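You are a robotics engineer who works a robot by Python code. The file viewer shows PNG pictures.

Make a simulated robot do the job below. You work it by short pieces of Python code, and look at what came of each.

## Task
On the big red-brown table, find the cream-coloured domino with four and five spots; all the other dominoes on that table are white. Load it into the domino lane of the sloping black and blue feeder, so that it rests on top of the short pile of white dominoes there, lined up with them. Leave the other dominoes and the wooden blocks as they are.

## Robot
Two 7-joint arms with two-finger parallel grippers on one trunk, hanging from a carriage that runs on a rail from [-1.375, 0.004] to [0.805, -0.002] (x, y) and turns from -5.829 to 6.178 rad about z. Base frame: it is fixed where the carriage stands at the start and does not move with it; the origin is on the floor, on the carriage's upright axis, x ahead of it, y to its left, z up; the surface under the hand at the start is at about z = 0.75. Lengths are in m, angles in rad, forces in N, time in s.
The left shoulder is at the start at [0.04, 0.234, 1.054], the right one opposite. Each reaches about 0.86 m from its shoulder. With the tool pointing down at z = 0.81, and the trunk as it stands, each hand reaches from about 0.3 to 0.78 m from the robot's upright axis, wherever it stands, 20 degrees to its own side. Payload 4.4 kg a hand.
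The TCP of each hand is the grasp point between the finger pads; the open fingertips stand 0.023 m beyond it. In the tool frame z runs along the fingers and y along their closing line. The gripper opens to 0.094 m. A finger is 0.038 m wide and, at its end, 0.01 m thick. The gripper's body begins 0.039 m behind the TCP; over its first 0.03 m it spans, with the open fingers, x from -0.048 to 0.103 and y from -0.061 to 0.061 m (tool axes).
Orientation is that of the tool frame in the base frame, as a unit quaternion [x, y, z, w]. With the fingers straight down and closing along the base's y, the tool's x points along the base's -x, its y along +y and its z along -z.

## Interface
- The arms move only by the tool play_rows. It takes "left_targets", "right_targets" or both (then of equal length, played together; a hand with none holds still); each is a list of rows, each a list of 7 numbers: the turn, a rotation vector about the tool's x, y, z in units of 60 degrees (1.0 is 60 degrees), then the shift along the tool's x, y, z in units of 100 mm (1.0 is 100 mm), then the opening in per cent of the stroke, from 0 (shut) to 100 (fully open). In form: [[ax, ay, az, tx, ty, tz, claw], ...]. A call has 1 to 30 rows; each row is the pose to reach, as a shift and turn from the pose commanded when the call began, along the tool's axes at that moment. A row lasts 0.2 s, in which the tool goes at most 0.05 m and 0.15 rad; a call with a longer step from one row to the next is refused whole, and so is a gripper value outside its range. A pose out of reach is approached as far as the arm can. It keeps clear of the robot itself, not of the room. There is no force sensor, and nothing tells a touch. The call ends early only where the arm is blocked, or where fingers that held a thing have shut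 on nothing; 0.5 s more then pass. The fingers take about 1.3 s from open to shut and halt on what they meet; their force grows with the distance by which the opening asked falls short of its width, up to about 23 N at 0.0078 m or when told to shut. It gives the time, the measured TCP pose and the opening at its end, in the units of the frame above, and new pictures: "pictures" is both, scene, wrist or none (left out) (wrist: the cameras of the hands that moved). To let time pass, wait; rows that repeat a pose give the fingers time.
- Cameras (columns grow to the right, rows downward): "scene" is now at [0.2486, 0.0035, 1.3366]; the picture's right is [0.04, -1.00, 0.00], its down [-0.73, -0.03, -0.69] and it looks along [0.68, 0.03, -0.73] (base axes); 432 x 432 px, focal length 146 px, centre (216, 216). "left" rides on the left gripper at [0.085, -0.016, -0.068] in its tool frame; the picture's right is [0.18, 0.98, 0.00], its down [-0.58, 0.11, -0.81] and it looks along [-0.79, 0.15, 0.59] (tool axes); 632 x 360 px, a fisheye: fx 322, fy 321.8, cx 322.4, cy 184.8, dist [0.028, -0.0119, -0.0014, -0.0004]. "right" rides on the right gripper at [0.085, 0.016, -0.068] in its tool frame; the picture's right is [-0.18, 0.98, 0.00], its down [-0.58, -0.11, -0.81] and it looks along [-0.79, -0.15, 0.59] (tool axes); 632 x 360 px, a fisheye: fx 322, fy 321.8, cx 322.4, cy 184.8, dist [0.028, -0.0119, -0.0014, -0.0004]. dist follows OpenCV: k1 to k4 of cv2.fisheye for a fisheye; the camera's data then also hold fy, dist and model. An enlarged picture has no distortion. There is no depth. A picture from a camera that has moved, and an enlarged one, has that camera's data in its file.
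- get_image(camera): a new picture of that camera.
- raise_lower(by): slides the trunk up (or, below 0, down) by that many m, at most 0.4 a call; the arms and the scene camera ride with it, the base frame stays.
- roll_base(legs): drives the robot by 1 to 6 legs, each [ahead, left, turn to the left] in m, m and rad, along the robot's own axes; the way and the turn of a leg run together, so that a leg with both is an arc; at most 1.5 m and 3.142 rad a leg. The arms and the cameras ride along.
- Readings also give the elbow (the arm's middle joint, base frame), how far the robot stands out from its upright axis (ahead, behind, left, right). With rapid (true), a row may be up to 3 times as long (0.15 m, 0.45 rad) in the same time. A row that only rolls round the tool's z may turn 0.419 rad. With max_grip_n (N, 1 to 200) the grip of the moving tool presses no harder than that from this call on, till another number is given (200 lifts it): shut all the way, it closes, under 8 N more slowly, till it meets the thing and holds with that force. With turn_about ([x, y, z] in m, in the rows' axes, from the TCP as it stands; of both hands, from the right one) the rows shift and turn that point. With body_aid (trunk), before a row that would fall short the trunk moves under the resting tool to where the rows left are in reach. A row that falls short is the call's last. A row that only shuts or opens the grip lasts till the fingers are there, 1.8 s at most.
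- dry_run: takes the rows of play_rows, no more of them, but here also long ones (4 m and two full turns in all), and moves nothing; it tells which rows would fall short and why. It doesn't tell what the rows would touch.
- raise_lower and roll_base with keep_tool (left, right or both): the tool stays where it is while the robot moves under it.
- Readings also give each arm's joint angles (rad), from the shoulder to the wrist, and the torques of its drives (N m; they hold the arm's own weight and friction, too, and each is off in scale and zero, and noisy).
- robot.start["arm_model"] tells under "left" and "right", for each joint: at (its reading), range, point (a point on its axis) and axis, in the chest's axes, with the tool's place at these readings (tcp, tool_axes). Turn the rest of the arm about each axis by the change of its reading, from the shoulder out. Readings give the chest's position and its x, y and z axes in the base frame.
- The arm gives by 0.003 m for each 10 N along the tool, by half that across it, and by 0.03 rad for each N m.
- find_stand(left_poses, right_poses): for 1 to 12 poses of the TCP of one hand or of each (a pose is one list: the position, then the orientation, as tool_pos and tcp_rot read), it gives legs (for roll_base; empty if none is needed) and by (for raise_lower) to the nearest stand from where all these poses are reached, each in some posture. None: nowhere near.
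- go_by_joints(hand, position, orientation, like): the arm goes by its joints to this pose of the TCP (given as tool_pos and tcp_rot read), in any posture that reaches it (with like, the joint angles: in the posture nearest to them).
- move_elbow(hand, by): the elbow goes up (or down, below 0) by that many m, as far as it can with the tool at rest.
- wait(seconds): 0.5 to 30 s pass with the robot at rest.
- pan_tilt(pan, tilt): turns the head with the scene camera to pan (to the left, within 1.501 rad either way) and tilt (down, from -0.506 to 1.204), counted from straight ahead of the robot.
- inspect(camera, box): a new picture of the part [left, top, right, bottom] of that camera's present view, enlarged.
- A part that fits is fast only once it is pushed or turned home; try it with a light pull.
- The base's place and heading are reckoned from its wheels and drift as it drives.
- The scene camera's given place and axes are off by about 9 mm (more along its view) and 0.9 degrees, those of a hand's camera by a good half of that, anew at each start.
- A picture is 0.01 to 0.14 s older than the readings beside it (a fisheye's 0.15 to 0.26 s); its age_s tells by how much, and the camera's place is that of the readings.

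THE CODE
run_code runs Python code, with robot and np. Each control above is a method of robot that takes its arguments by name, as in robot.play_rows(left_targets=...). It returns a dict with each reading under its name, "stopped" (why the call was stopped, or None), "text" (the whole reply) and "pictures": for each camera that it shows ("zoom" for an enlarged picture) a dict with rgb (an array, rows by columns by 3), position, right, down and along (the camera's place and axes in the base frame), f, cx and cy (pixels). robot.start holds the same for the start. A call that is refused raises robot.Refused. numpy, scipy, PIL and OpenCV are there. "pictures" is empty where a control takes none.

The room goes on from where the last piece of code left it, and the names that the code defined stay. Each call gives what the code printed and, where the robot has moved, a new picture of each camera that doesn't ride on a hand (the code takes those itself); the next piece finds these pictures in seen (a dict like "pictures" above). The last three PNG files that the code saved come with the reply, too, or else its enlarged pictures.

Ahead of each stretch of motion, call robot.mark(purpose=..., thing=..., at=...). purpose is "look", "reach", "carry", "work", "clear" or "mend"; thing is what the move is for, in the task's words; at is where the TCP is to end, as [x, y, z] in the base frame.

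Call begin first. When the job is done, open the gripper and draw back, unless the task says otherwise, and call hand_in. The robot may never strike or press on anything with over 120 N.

Request:
begin()

```text
The code runs in /workdir/runs/start0.
t: 0.0
left_tool_pos: [0.4469, 0.3727, 1.1581]
left_tcp_rot: [0.0, 1.0, 0.0, -0.001]
left_grip_width: 0.0939
left_joint angles: [-0.316, 2.306, 0.557, 1.717, 2.272, -1.585, 0.476]
left_joint torques: [14.29, 10.31, 9.36, -5.13, 0.05, -0.36, -0.01]
left_elbow: [0.1455, 0.5012, 1.2952]
right_tool_pos: [0.5136, -0.0665, 1.2372]
right_tcp_rot: [0.001, 1.0, 0.0, 0.0]
right_grip_width: 0.0941
right_joint angles: [2.11, 0.284, -1.414, 1.232, -1.147, 2.011, -2.056]
right_joint torques: [18.91, 2.44, 6.52, -3.38, 0.23, -0.15, -0.23]
right_elbow: [0.3529, -0.3106, 1.2495]
trunk travel left (down, up): [-0.271, 0.499]
robot x, y, heading: [-0.002, 0.0003, 0.001]
stands out: [0.566, 0.094, 0.585, 0.386]
chest position: [-0.0, -0.0, 1.0544]
chest axes: [[1.0, 0.0, 0.0], [0.0, 1.0, 0.0], [0.0, 0.0, 1.0]]
head pan, tilt: [0.04, 0.815]
at 0 s; pictures: scene
```

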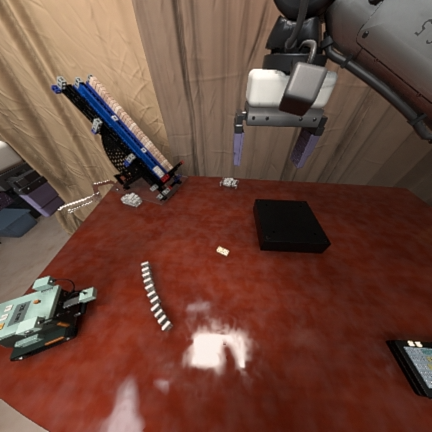

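```python
from PIL import Image
print(robot.start.keys())
print(robot.start['text'])
p=robot.start['pictures']['scene']
print({k:v for k,v in p.items() if k!='rgb'})
print(robot.start['arm_model'])
def save(pic,name,scale=1):
    im=Image.fromarray(np.asarray(pic['rgb']).astype('uint8'))
    if scale!=1: im=im.resize((int(im.width*scale),int(im.height*scale)),Image.LANCZOS)
    im.save(name)
save(p,'s0.png',2.5)
z1=robot.inspect(camera='scene',box=[40,60,200,220]); save(z1['pictures']['zoom'],'z1.png')
z2=robot.inspect(camera='scene',box=[200,228,246,274]); save(z2['pictures']['zoom'],'z2.png')
print(z1['text']); print({k:v for k,v in z1['pictures']['zoom'].items() if k!='rgb'}, z1['pictures']['zoom']['rgb'].shape)
```

```text
dict_keys(['stopped', 'text', 't', 'left_tool_pos', 'left_tcp_rot', 'left_grip_width', 'left_joint angles', 'left_joint torques', 'left_elbow', 'right_tool_pos', 'right_tcp_rot', 'right_grip_width', 'right_joint angles', 'right_joint torques', 'right_elbow', 'trunk travel left (down, up)', 'robot x, y, heading', 'stands out', 'chest position', 'chest axes', 'head pan, tilt', 'pictures', 'arm_model'])
t: 0.0
left_tool_pos: [0.4469, 0.3727, 1.1581]
left_tcp_rot: [0.0, 1.0, 0.0, -0.001]
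left_grip_width: 0.0939
left_joint angles: [-0.316, 2.306, 0.557, 1.717, 2.272, -1.585, 0.476]
left_joint torques: [14.29, 10.31, 9.36, -5.13, 0.05, -0.36, -0.01]
left_elbow: [0.1455, 0.5012, 1.2952]
right_tool_pos: [0.5136, -0.0665, 1.2372]
right_tcp_rot: [0.001, 1.0, 0.0, 0.0]
right_grip_width: 0.0941
right_joint angles: [2.11, 0.284, -1.414, 1.232, -1.147, 2.011, -2.056]
right_joint torques: [18.91, 2.44, 6.52, -3.38, 0.23, -0.15, -0.23]
right_elbow: [0.3529, -0.3106, 1.2495]
trunk travel left (down, up): [-0.271, 0.499]
robot x, y, heading: [-0.002, 0.0003, 0.001]
stands out: [0.566, 0.094, 0.585, 0.386]
chest position: [-0.0, -0.0, 1.0544]
chest axes: [[1.0, 0.0, 0.0], [0.0, 1.0, 0.0], [0.0, 0.0, 1.0]]
head pan, tilt: [0.04, 0.815]
{'position': array([0.2486, 0.0035, 1.3366]), 'right': array([ 0.0395, -0.9992,  0.    ]), 'down': array([-0.7276, -0.0288, -0.6854]), 'along': array([ 0.6849,  0.0271, -0.7282]), 'f': 146.3, 'cx': 216.0, 'cy': 216.0, 'age_s': 0.097}
{'left': {'at': [-0.3166, 2.30488, 0.55624, 1.71688, 2.27242, -1.58476, 0.47647], 'range': [[-1.15192, 2.96706], [-0.40143, 2.56563], [-2.56563, 2.56563], [0.03491, 2.51327], [-2.86234, 2.86234], [-2.00713, 2.00713], [-3.00197, 3.00197]], 'point': [[0.04, 0.1614, 0.0], [0.04, 0.2343, 0.0], [0.0634, 0.3178, 0.0715], [0.1472, 0.5013, 0.2418], [0.2504, 0.475, 0.2635], [0.4472, 0.3736, 0.2666], [0.4472, 0.3736, 0.2116]], 'axis': [[0.0, -1.0, 0.0], [0.9503, 0.0, -0.3113], [-0.2086, -0.7424, -0.6367], [0.3054, 0.569, -0.7635], [-0.8888, 0.458, -0.0142], [-0.458, -0.8889, -0.0003], [-0.0003, -0.0002, 1.0]], 'slides': [False, False, False, False, False, False, False], 'tcp': [0.4472, 0.3736, 0.1046], 'tool_axes': [[-1.0, -0.0007, -0.0003], [-0.0007, 1.0, 0.0002], [0.0003, 0.0002, -1.0]]}, 'right': {'at': [2.1108, 0.28536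, -1.41372, 1.2322, -1.14598, 2.00992, -2.05652], 'range': [[-1.15192, 2.96706], [-0.40143, 2.56563], [-2.56563, 2.56563], [0.03491, 2.51327], [-2.86234, 2.86234], [-2.00713, 2.00713], [-3.00197, 3.00197]], 'point': [[0.04, -0.1614, 0.0], [0.04, -0.2344, 0.0], [0.1325, -0.266, 0.0554], [0.3532, -0.3101, 0.1934], [0.4198, -0.2449, 0.2494], [0.5133, -0.0678, 0.3436], [0.5133, -0.0678, 0.2886]], 'axis': [[0.0, -1.0, 0.0], [0.5141, 0.0, -0.8577], [0.823, -0.2815, 0.4933], [-0.5456, -0.1501, 0.8245], [0.4225, 0.8004, 0.4253], [-0.8843, 0.4669, -0.0002], [0.0002, 0.0, -1.0]], 'slides': [False, False, False, False, False, False, False], 'tcp': [0.5133, -0.0678, 0.1816], 'tool_axes': [[-1.0, 0.0, -0.0002], [0.0, 1.0, 0.0], [0.0002, 0.0, -1.0]]}}
2.70 times; it has an f, cx and cy of its own
{'position': array([0.2486, 0.0035, 1.3366]), 'right': array([ 0.0395, -0.9992,  0.    ]), 'down': array([-0.7276, -0.0288, -0.6854]), 'along': array([ 0.6849,  0.0271, -0.7282]), 'f': 394.9, 'cx': 475.2, 'cy': 421.2, 'age_s': 0.097} (432, 432, 3)
at 0 s; pictures: s0.png, z1.png, z2.png
```

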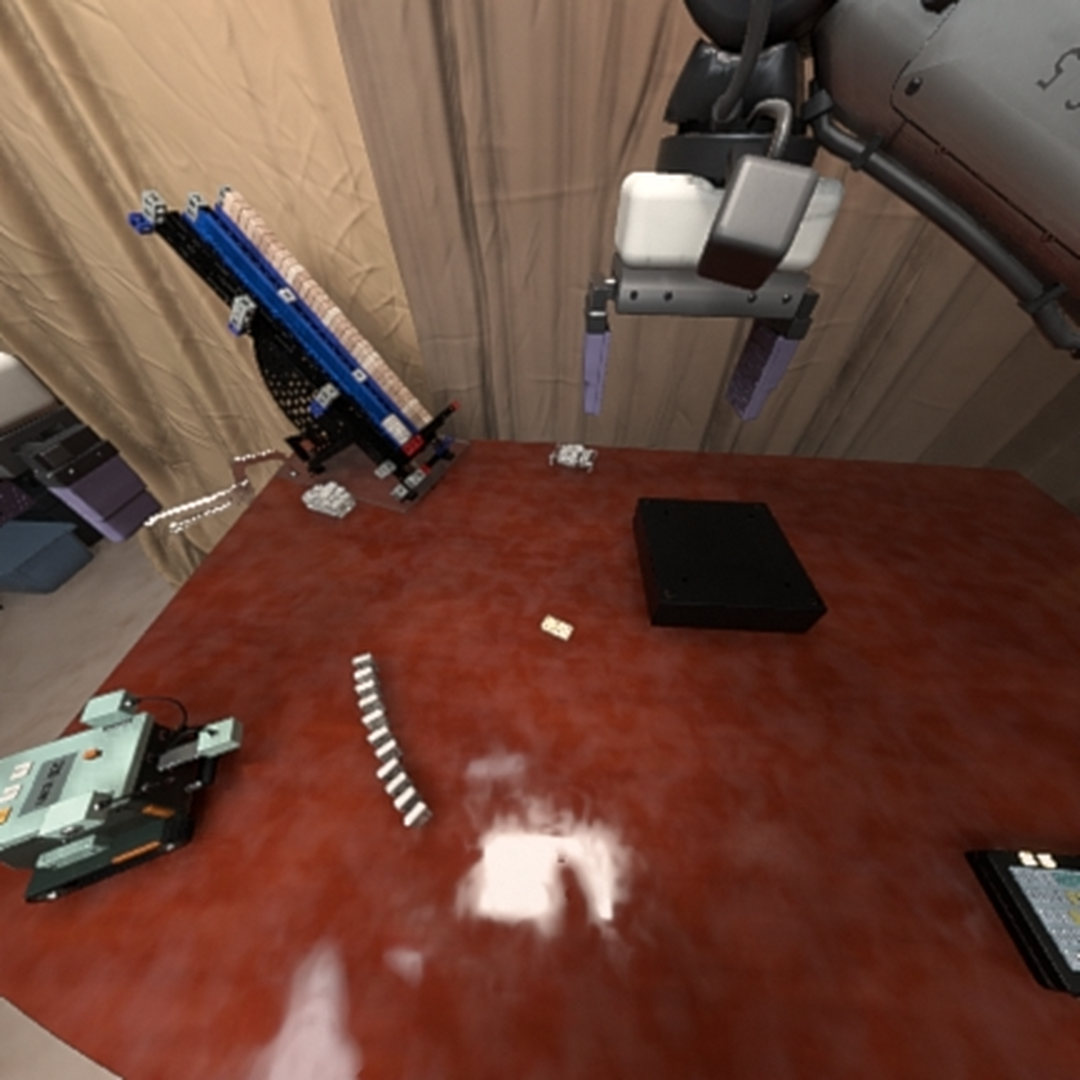

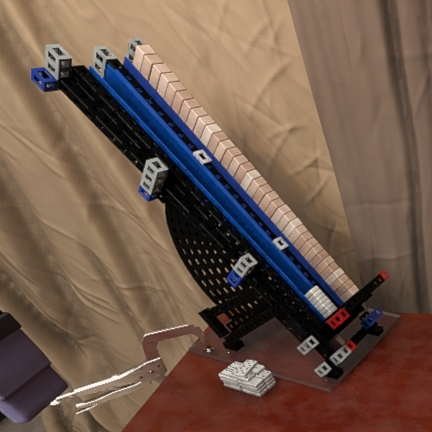

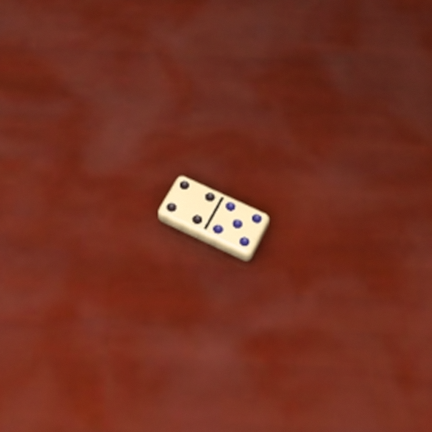

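```python
z3=robot.inspect(camera='scene',box=[135,145,195,205])['pictures']['zoom']; save(z3,'z3.png',2.2)
l=robot.get_image(camera='left')['pictures']['left']; save(l,'l.png',2)
r=robot.get_image(camera='right')['pictures']['right']; save(r,'r.png',2)
for q in (l,r): print({k:v for k,v in q.items() if k!='rgb'})
```

```text
{'position': array([0.3628, 0.3572, 1.2273]), 'right': array([-1.850e-01,  9.828e-01, -2.000e-04]), 'down': array([0.5803, 0.1093, 0.807 ]), 'along': array([ 0.7931,  0.1492, -0.5905]), 'f': 322.0, 'cx': 322.4, 'cy': 184.8, 'fy': 321.8, 'dist': array([ 0.028 , -0.0119, -0.0014, -0.0004]), 'model': 'fisheye', 'age_s': 0.201}
{'position': array([ 0.4291, -0.0517,  1.3043]), 'right': array([ 1.844e-01,  9.828e-01, -2.000e-04]), 'down': array([ 0.5812, -0.1089,  0.8064]), 'along': array([ 0.7926, -0.1488, -0.5913]), 'f': 322.0, 'cx': 322.4, 'cy': 184.8, 'fy': 321.8, 'dist': array([ 0.028 , -0.0119, -0.0014, -0.0004]), 'model': 'fisheye', 'age_s': 0.22}
at 0 s; pictures: z3.png, l.png, r.png
```

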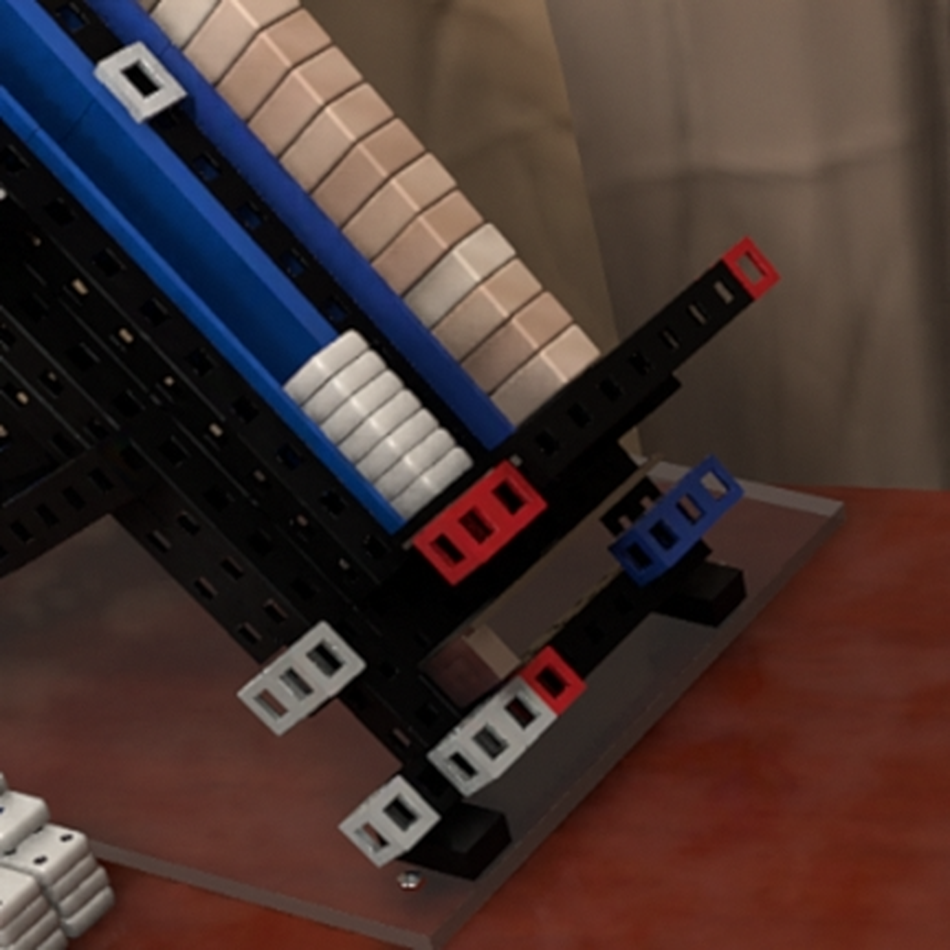

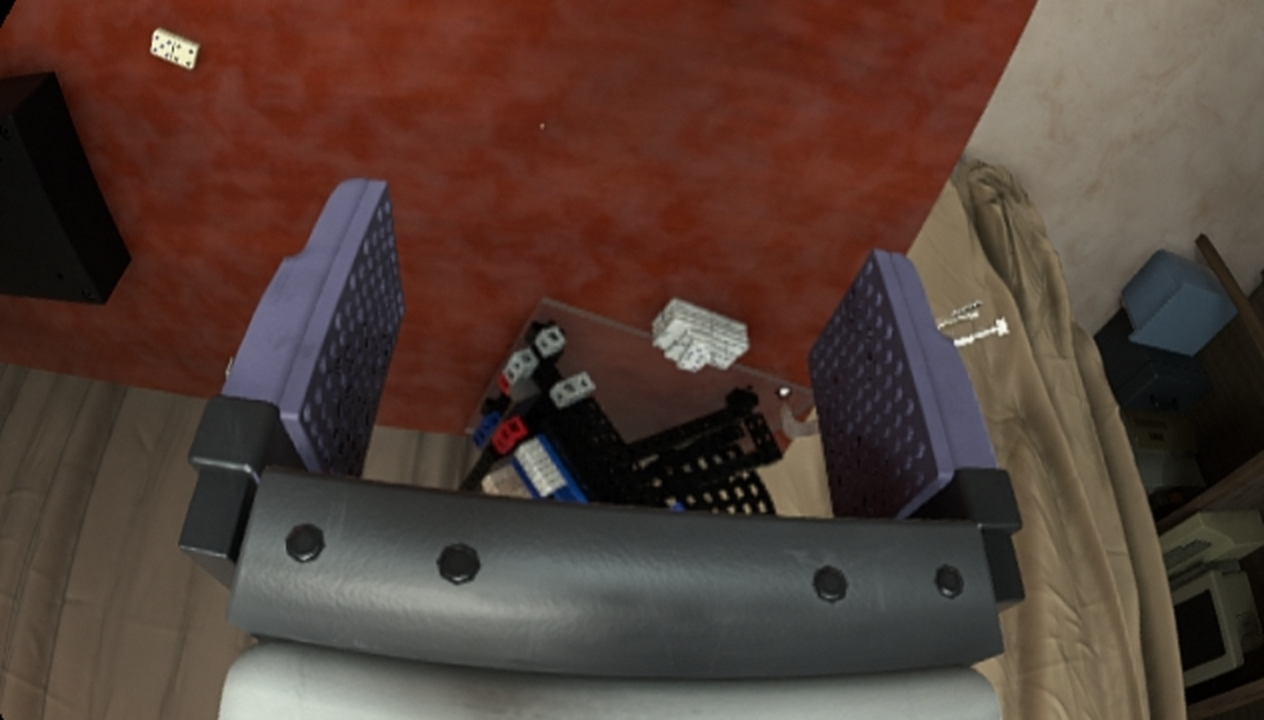

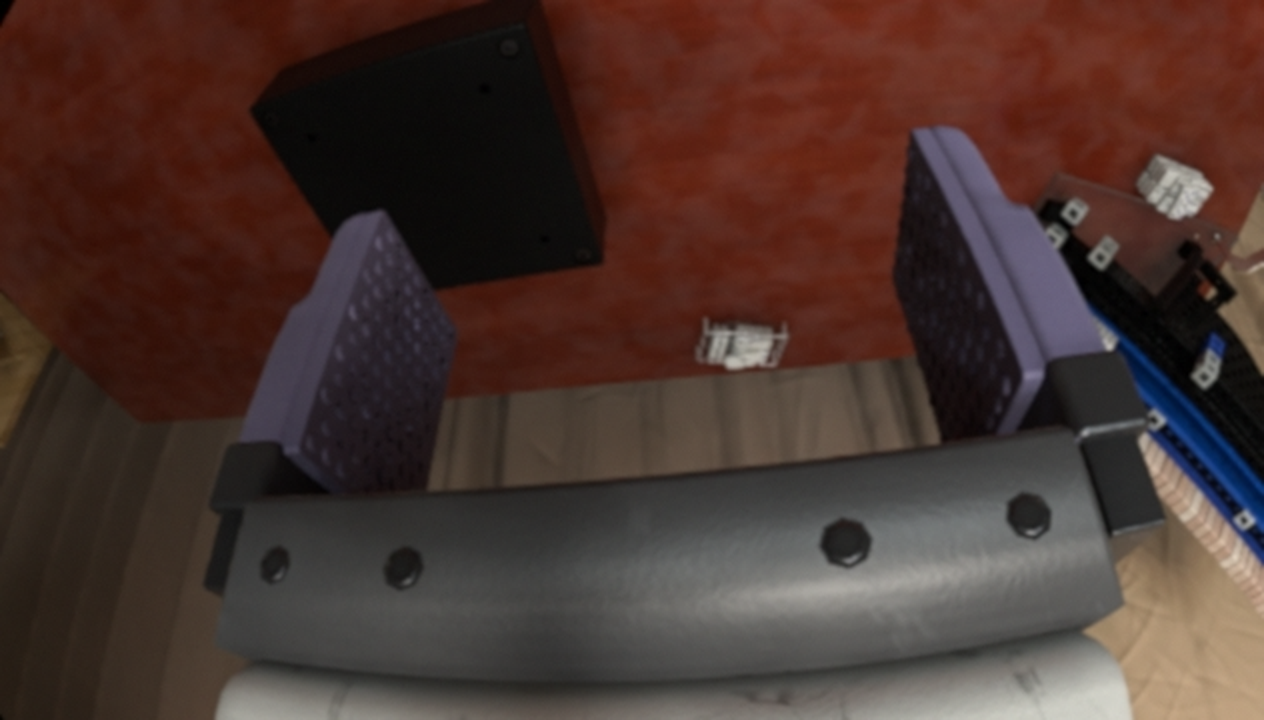

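```python
import cv2
from scipy.spatial.transform import Rotation as Rot
def meta(q): return {k:v for k,v in q.items() if k!='rgb'}
def ray(p,u,v):
    x=(u-p['cx'])/p['f']; y=(v-p['cy'])/p.get('fy',p['f'])
    if p.get('model')=='fisheye':
        x,y=cv2.fisheye.undistortPoints(np.array([[[x,y]]],float),np.eye(3),np.array(p['dist'],float))[0,0]
    d=x*np.array(p['right'])+y*np.array(p['down'])+np.array(p['along'])
    return np.array(p['position'],float),d/np.linalg.norm(d)
def onz(p,u,v,z):
    o,d=ray(p,u,v); return o+d*(z-o[2])/d[2]
def tri(obs):
    A=np.zeros((3,3));b=np.zeros(3);rs=[]
    for p,u,v in obs:
        o,d=ray(p,u,v);M=np.eye(3)-np.outer(d,d);A+=M;b+=M@o;rs.append((o,M))
    X=np.linalg.solve(A,b)
    return X,[round(float(np.linalg.norm(M@(X-o))),4) for o,M in rs]
def proj(p,X):
    d=np.array(X)-p['position']; c=np.array([d@p['right'],d@p['down'],d@p['along']])
    x,y=c[0]/c[2],c[1]/c[2]
    if p.get('model')=='fisheye':
        x,y=cv2.fisheye.distortPoints(np.array([[[x,y]]],float),np.eye(3),np.array(p['dist'],float))[0,0]
    return np.array([p['cx']+p['f']*x,p['cy']+p.get('fy',p['f'])*y])
def zoom(cam,box,name=None,scale=2):
    z=robot.inspect(camera=cam,box=box)['pictures']['zoom']
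    if name: save(z,name,scale)
    return z
np.set_printoptions(precision=4,suppress=True)
zl=zoom('left',[215,150,320,255],'zl.png',2); print(meta(zl),zl['rgb'].shape)
zr=zoom('right',[510,75,632,235],'zr.png',2); print(meta(zr),zr['rgb'].shape)
zs=zoom('scene',[142,156,178,192],'zs.png',2); print(meta(zs),zs['rgb'].shape)
```

```text
{'position': array([0.3628, 0.3572, 1.2273]), 'right': array([-0.185 ,  0.9828, -0.0002]), 'down': array([0.5803, 0.1093, 0.807 ]), 'along': array([ 0.7931,  0.1492, -0.5905]), 'f': 1841.9, 'cx': 645.9, 'cy': 208.5, 'age_s': 0.201} (632, 632, 3)
{'position': array([ 0.4291, -0.0517,  1.3043]), 'right': array([ 0.1844,  0.9828, -0.0002]), 'down': array([ 0.5812, -0.1089,  0.8064]), 'along': array([ 0.7926, -0.1488, -0.5913]), 'f': 758.9, 'cx': -496.6, 'cy': 429.3, 'age_s': 0.22} (632, 632, 3)
{'position': array([0.2486, 0.0035, 1.3366]), 'right': array([ 0.0395, -0.9992,  0.    ]), 'down': array([-0.7276, -0.0288, -0.6854]), 'along': array([ 0.6849,  0.0271, -0.7282]), 'f': 1755.1, 'cx': 888.0, 'cy': 720.0, 'age_s': 0.097} (432, 432, 3)
at 0 s; pictures: zl.png, zr.png, zs.png
```

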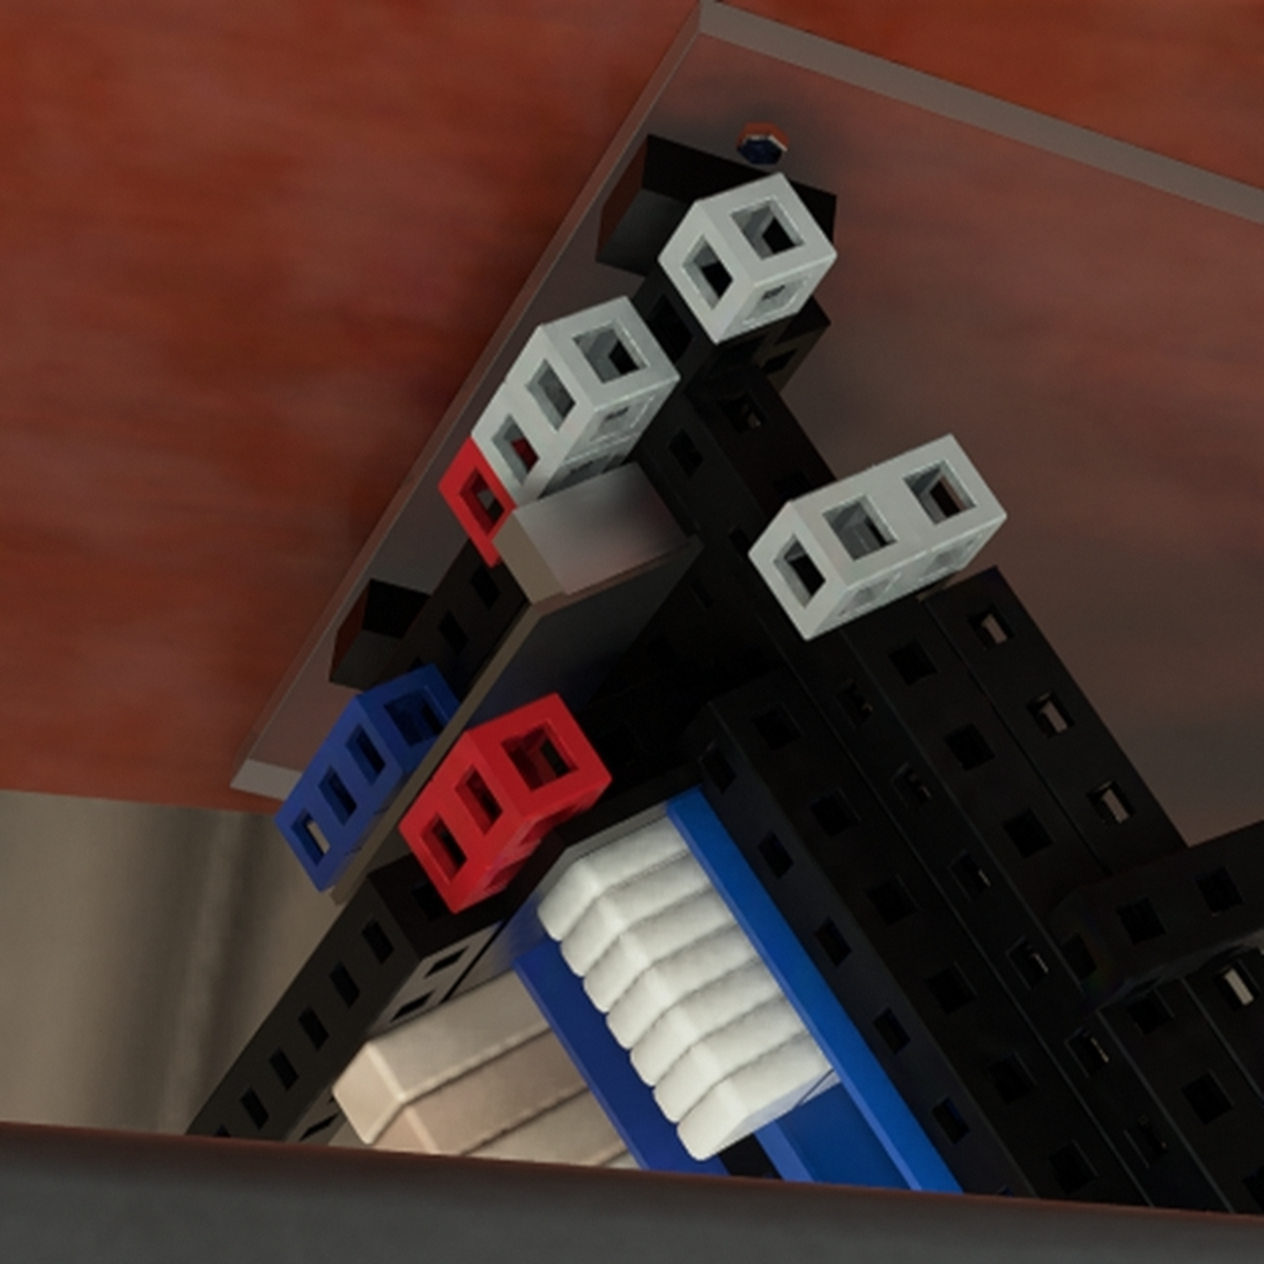

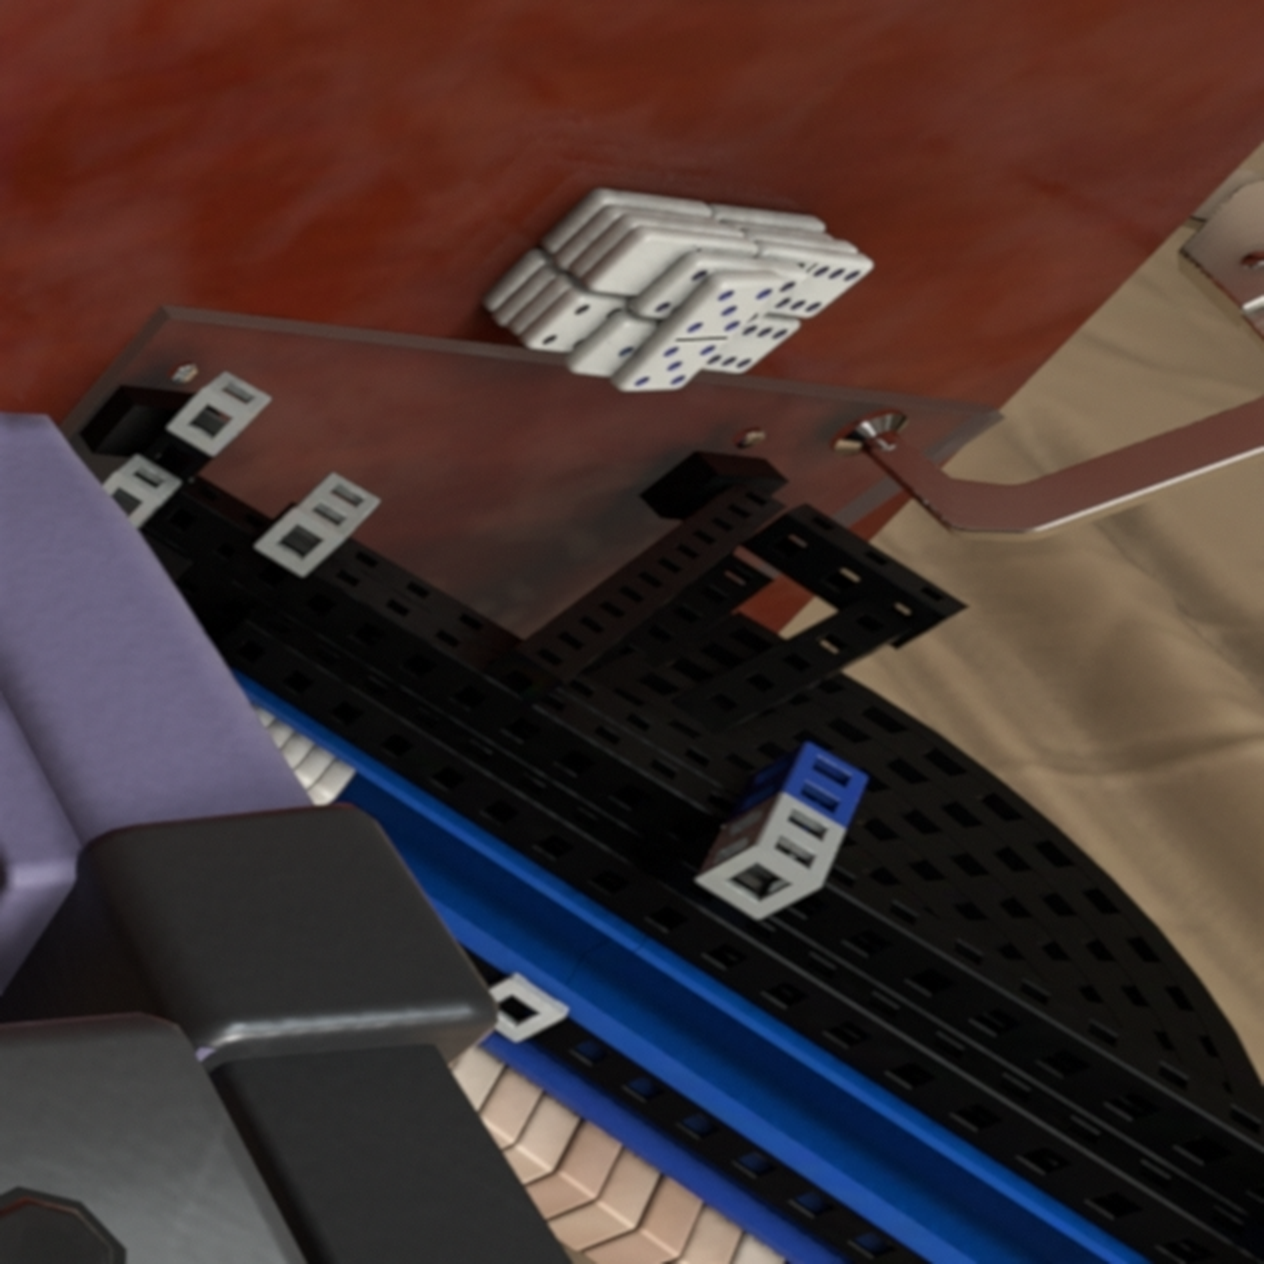

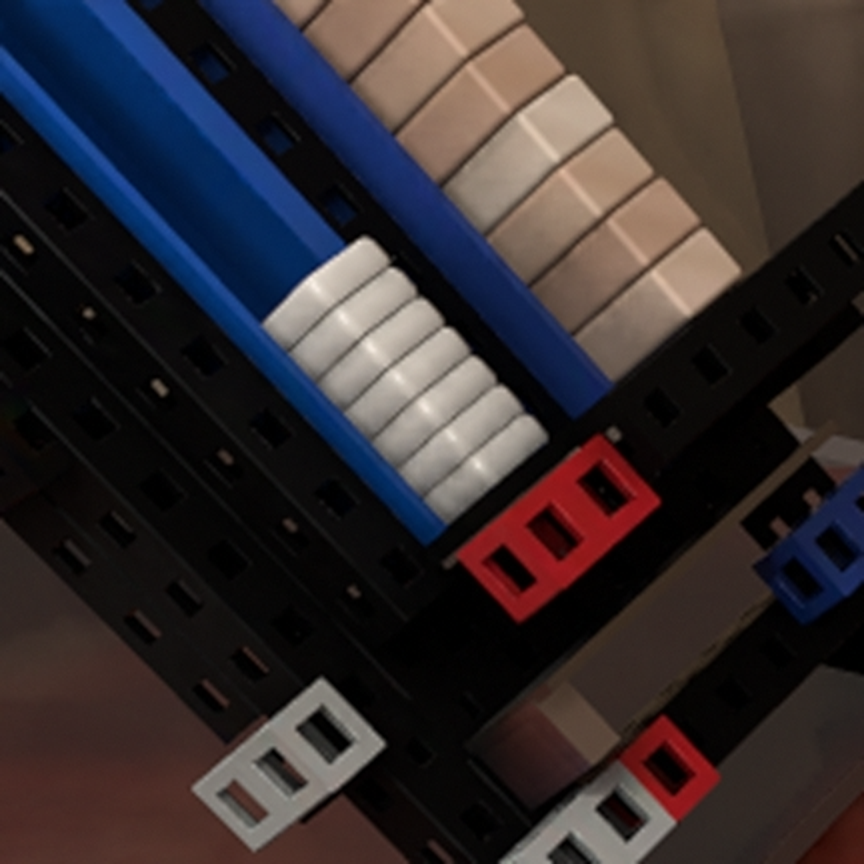

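```python
M={'r1':((611,777),(458,556)),'r2':((556,694),(520,623)),'r3':((466,732),(567,587)),'r4':((521,818),(505,519)),'r5':((401,826),(661,503)),'r6':((456,911),(600,437)),
'g1':((1006,515),(193,789)),'g2':((950,435),(255,851)),'g3':((750,554),(385,743)),'g4':((806,639),(322,678)),
'd_top_near':((733,1100),(308,283)),'d_top_far':((700,1160),(367,236)),'d_bot_near':((580,860),(492,482)),'d_bot_far':((538,910),(548,437)),'wall_bot':((667,803),(446,528)),'wall_bot2':((699,787),(425,545))}
P={}
for k,(a,b) in M.items():
    P[k],e=tri([(zl,a[0]/2,a[1]/2),(zs,b[0]/2,b[1]/2)]); print(k,P[k],e)
for a,b in [('r1','r2'),('r2','r3'),('r3','r5'),('r4','r6'),('d_top_near','d_top_far'),('d_bot_near','d_top_near'),('d_bot_far','d_top_far'),('wall_bot','d_bot_near')]:
    d=P[b]-P[a];print(a,b,np.linalg.norm(d),d/np.linalg.norm(d))
zd=z2['pictures']['zoom']
zld=zoom('left',[65,2,110,47],'zld.png',1.5);print(meta(zld))
save(zd,'zd.png',2)
zs2=zoom('scene',[45,68,125,148],'zs2.png',2.2)
```

```text
r1 [0.9551 0.3422 0.8806] [0.0034, 0.0034]
r2 [0.9515 0.3304 0.8656] [0.004, 0.004]
r3 [0.9494 0.3156 0.877 ] [0.0038, 0.0038]
r4 [0.953  0.3273 0.8921] [0.0033, 0.0033]
r5 [0.9878 0.3037 0.876 ] [0.0038, 0.0038]
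r6 [0.9915 0.3159 0.8911] [0.0036, 0.0036]
g1 [0.9228 0.4087 0.8358] [0.0036, 0.0036]
g2 [0.919  0.3971 0.8212] [0.004, 0.004]
g3 [0.9317 0.3627 0.8441] [0.0037, 0.0037]
g4 [0.9353 0.3745 0.8594] [0.0034, 0.0034]
d_top_near [0.9824 0.3706 0.932 ] [0.0011, 0.0011]
d_top_far [1.009  0.3661 0.9308] [0.0022, 0.0022]
d_bot_near [0.9751 0.338  0.8877] [0.003, 0.003]
d_bot_far [0.9964 0.3307 0.8874] [0.0031, 0.0031]
wall_bot [0.9752 0.3527 0.8743] [0.0026, 0.0026]
wall_bot2 [0.9734 0.3583 0.871 ] [0.0029, 0.0029]
r1 r2 0.019381469993981593 [-0.1828 -0.6056 -0.7745]
r2 r3 0.018799186899724346 [-0.1147 -0.7871  0.6061]
r3 r5 0.04029750037866689 [ 0.9545 -0.297  -0.0258]
r4 r6 0.04019677389785719 [ 0.9582 -0.285  -0.0241]
d_top_near d_top_far 0.027001937774260937 [ 0.9845 -0.1703 -0.0418]
d_bot_near d_top_near 0.055488581313761214 [0.133  0.5886 0.7974]
d_bot_far d_top_far 0.05745098234557449 [0.2202 0.615  0.7571]
wall_bot d_bot_near 0.019884052238417296 [-0.0063 -0.7395  0.6731]
{'position': array([0.3628, 0.3572, 1.2273]), 'right': array([-0.185 ,  0.9828, -0.0002]), 'down': array([0.5803, 0.1093, 0.807 ]), 'along': array([ 0.7931,  0.1492, -0.5905]), 'f': 1772.7, 'cx': 2093.9, 'cy': 1534.3, 'age_s': 0.201}
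at 0 s; pictures: zld.png, zd.png, zs2.png
```

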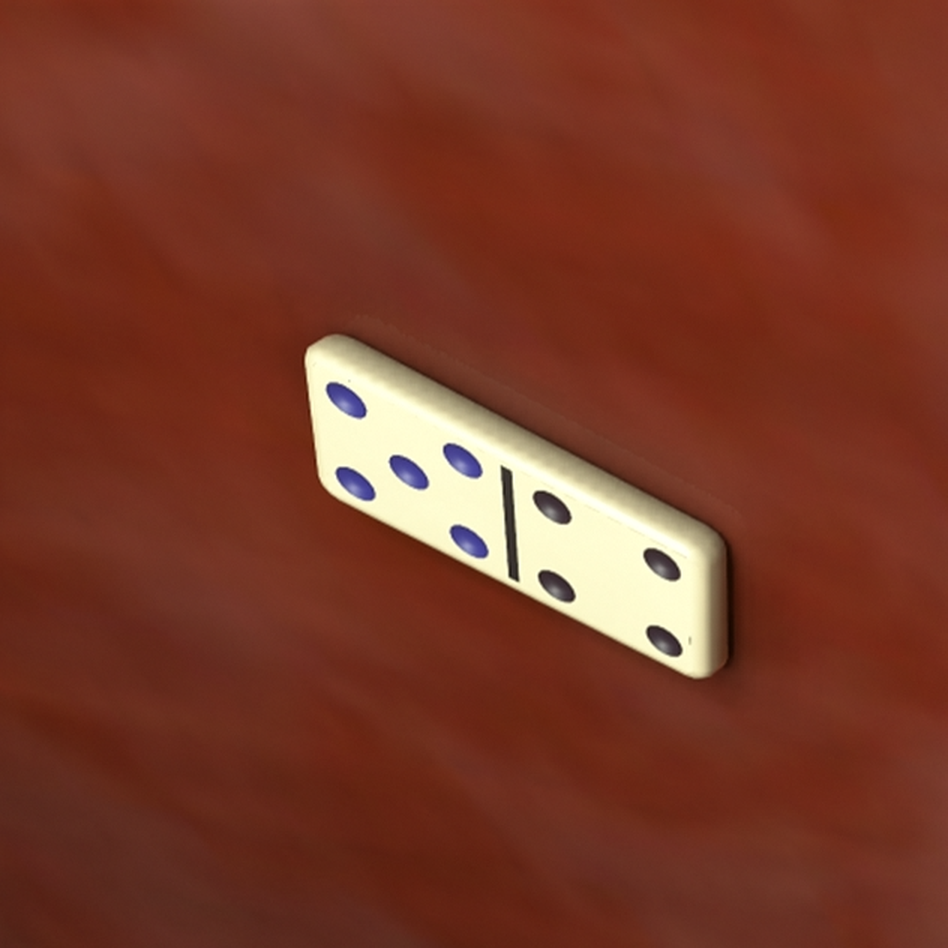

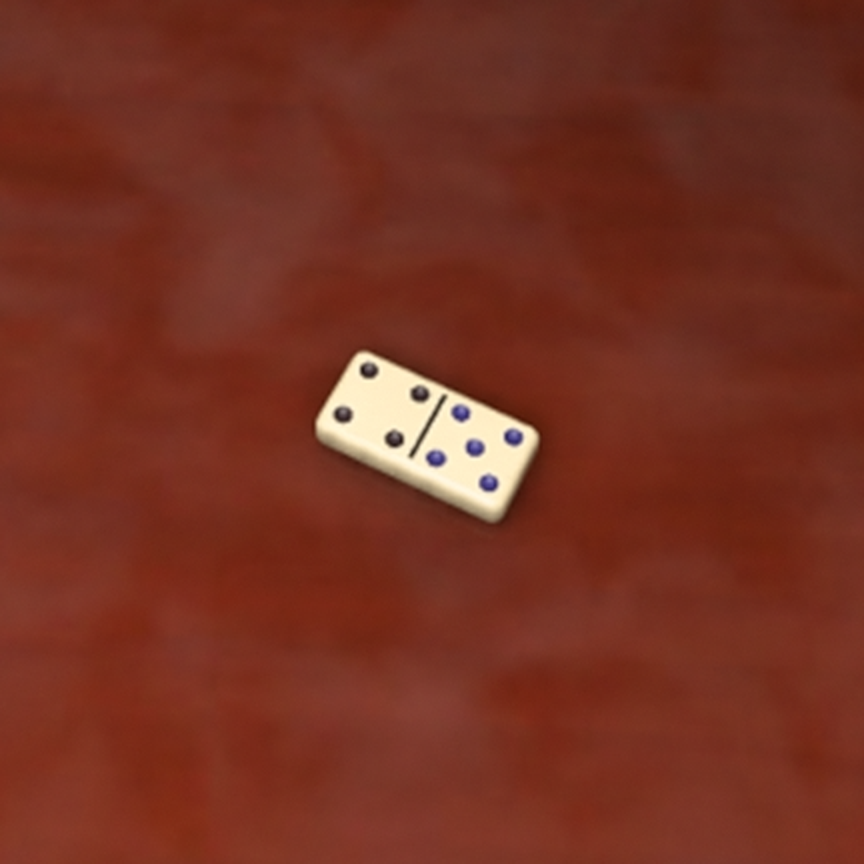

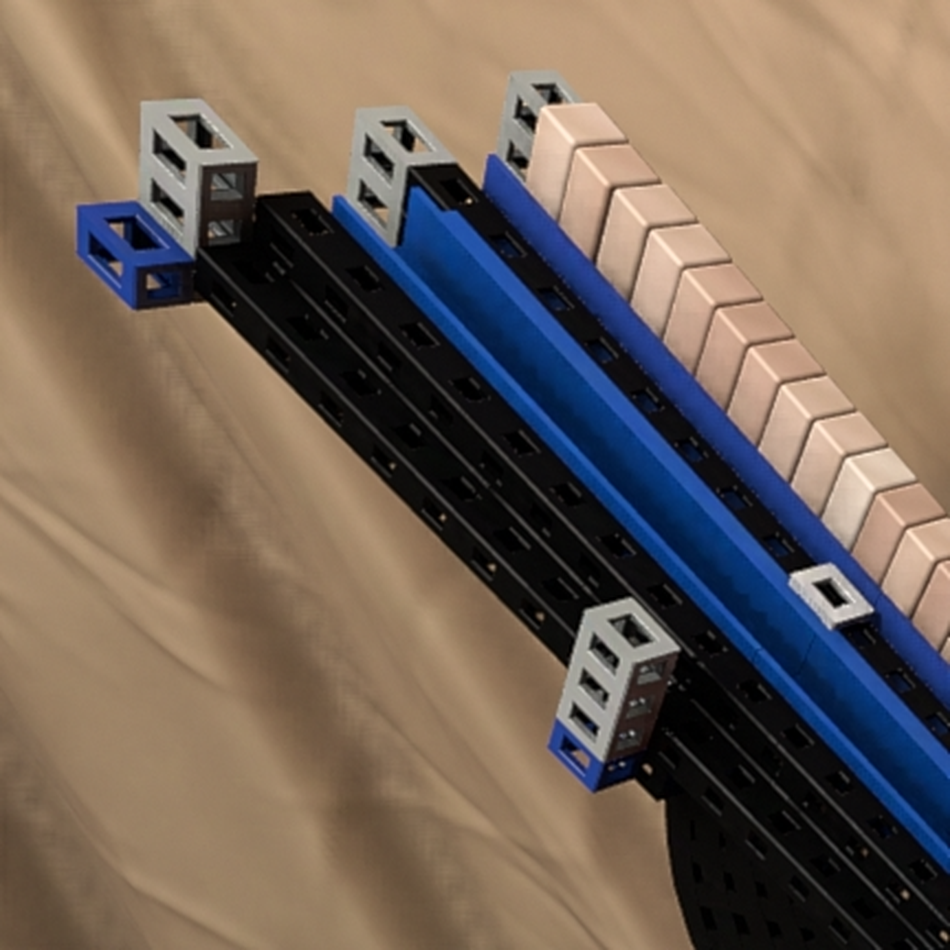

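```python
S={'b_near_out':((346,400),(488,483)),'b_far_out':((355,484),(513,437)),'b_c':((408,472),(475,447)),'b_near_in':((462,460),(436,458)),'b_far_in':((469,541),(461,413)),
'k_near_in':((552,507),(394,438)),'k_far_in':((556,586),(419,393)),'k_near_out':((661,564),(343,414)),'k_far_out':((664,641),(369,370))}
for k,(a,b) in S.items():
    P[k],e=tri([(zld,a[0]/1.5,a[1]/1.5),(zd,b[0]/2,b[1]/2)]); print(k,P[k],e, onz(zd,b[0]/2,b[1]/2,0.758),onz(zld,a[0]/1.5,a[1]/1.5,0.758))
zs3=zoom('scene',[100,120,172,192],'zs3.png',2.4)
zs4=zoom('scene',[130,250,200,340],'zs4.png',2)
zs5=zoom('scene',[40,160,150,240],'zs5.png',2)
```

```text
b_near_out [ 0.5836 -0.0288  0.7526] [0.0108, 0.0108] [ 0.5683 -0.0275  0.758 ] [ 0.593  -0.0295  0.758 ]
b_far_out [ 0.5962 -0.0349  0.7524] [0.0108, 0.0108] [ 0.5805 -0.0335  0.758 ] [ 0.6054 -0.0354  0.758 ]
b_c [ 0.5929 -0.0257  0.7525] [0.0107, 0.0107] [ 0.5775 -0.0245  0.758 ] [ 0.602  -0.0263  0.758 ]
b_near_in [ 0.5895 -0.0164  0.7527] [0.0107, 0.0107] [ 0.5743 -0.0154  0.758 ] [ 0.5987 -0.0171  0.758 ]
b_far_in [ 0.602  -0.0224  0.7524] [0.0107, 0.0107] [ 0.5864 -0.0212  0.758 ] [ 0.611  -0.0228  0.758 ]
k_near_in [ 0.594  -0.0063  0.7531] [0.0105, 0.0105] [ 0.5791 -0.0055  0.758 ] [ 0.6033 -0.0073  0.758 ]
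k_far_in [ 0.6064 -0.0121  0.7532] [0.0105, 0.0105] [ 0.5914 -0.0112  0.758 ] [ 0.6157 -0.0131  0.758 ]
k_near_out [0.5997 0.0061 0.7534] [0.0104, 0.0104] [0.585  0.0067 0.758 ] [0.6091 0.005  0.758 ]
k_far_out [0.6123 0.0002 0.753 ] [0.0104, 0.0104] [0.5972 0.0008 0.758 ] [ 0.6214 -0.0007  0.758 ]
at 0 s; pictures: zs3.png, zs4.png, zs5.png
```

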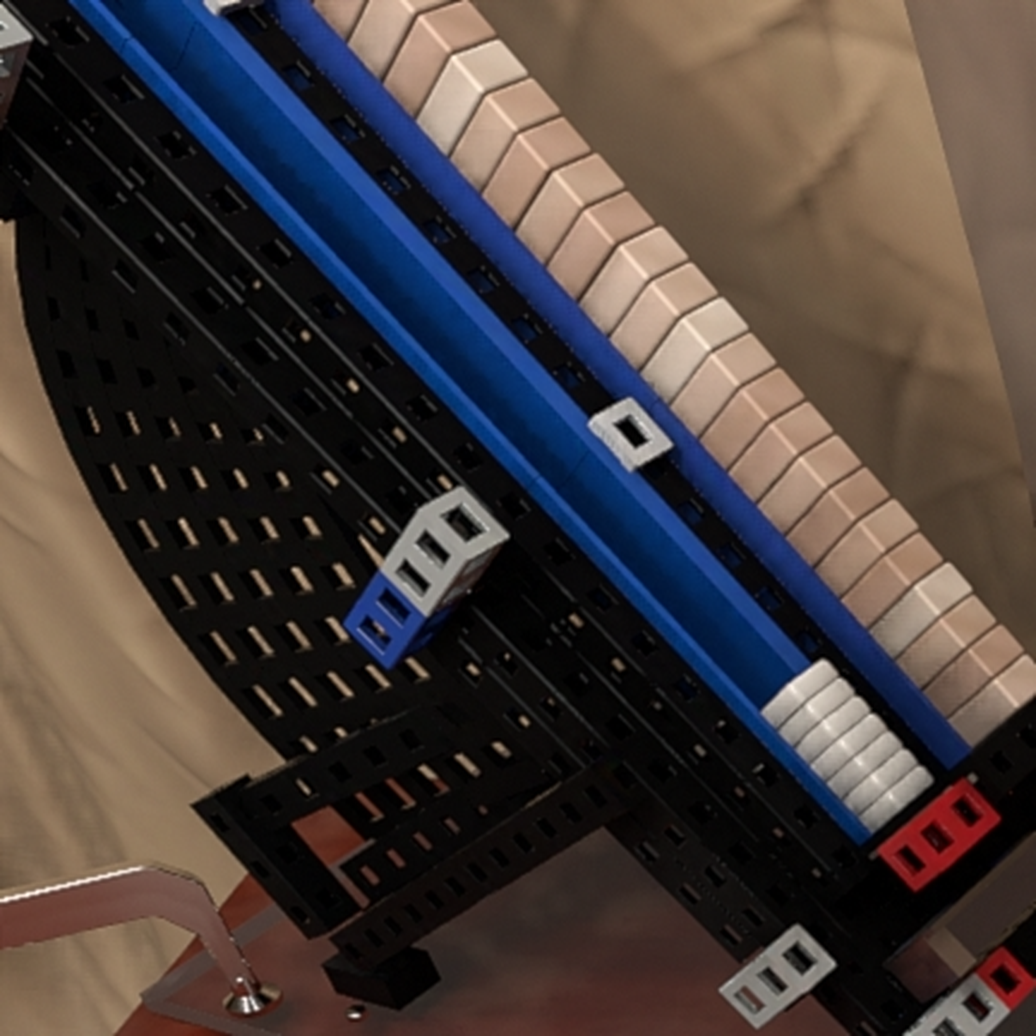

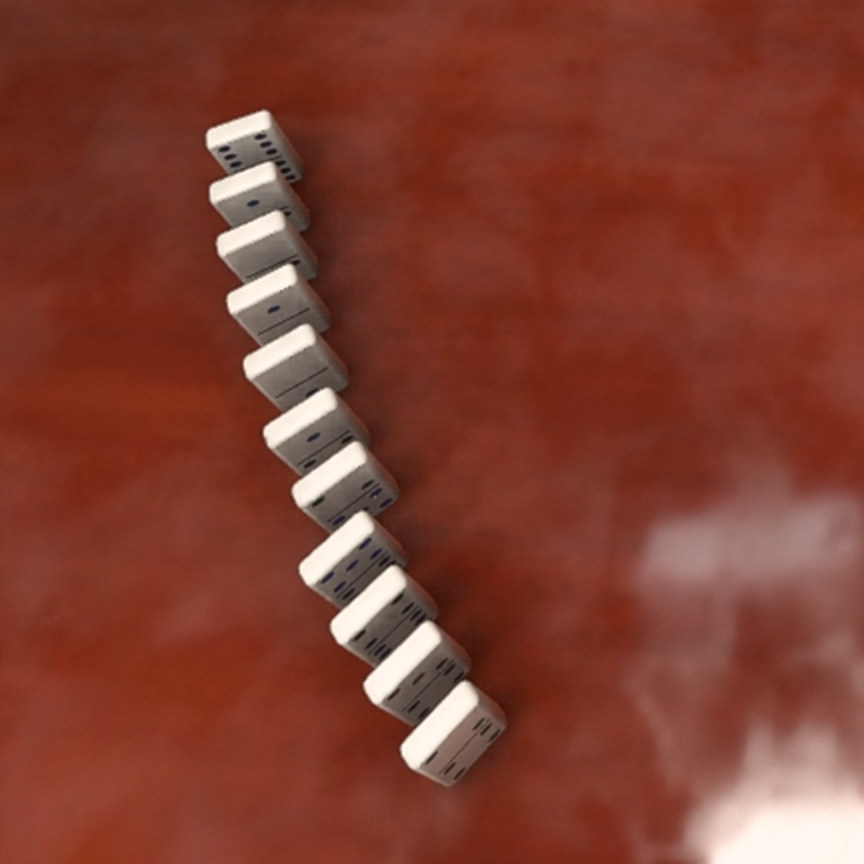

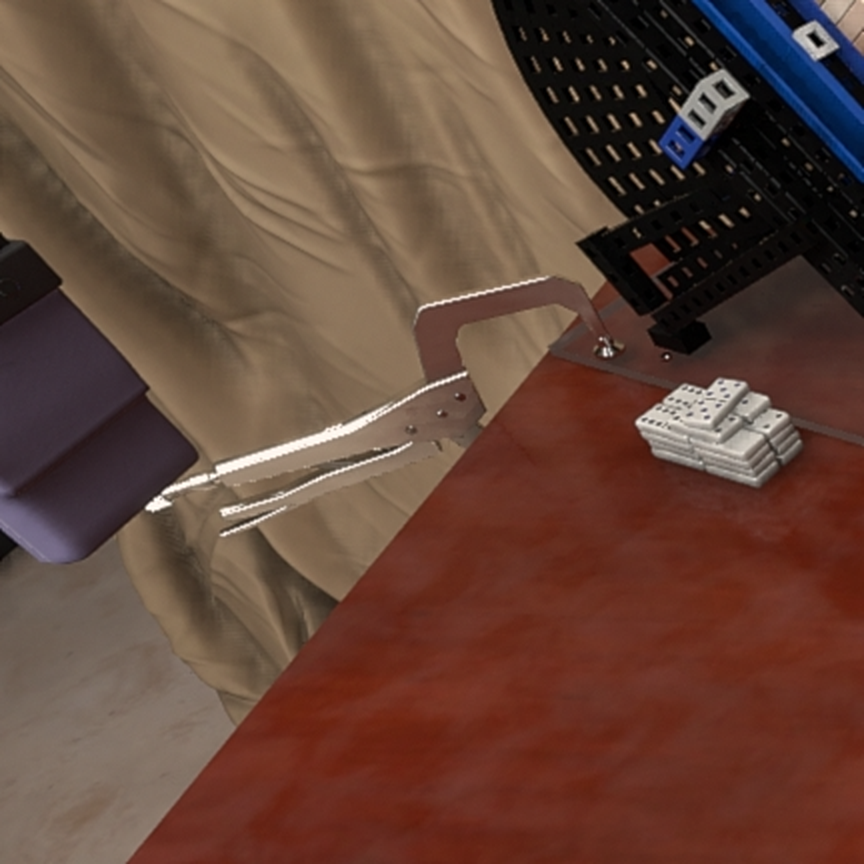

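```python
zf1=zoom('left',[90,75,270,255],'zf1.png',1.6)
zf2=zoom('left',[370,105,540,275],'zf2.png',1.6)
zg=zoom('scene',[222,50,347,175],'zg.png',2.4)
```

```text
at 0 s; pictures: zf1.png, zf2.png, zg.png
```

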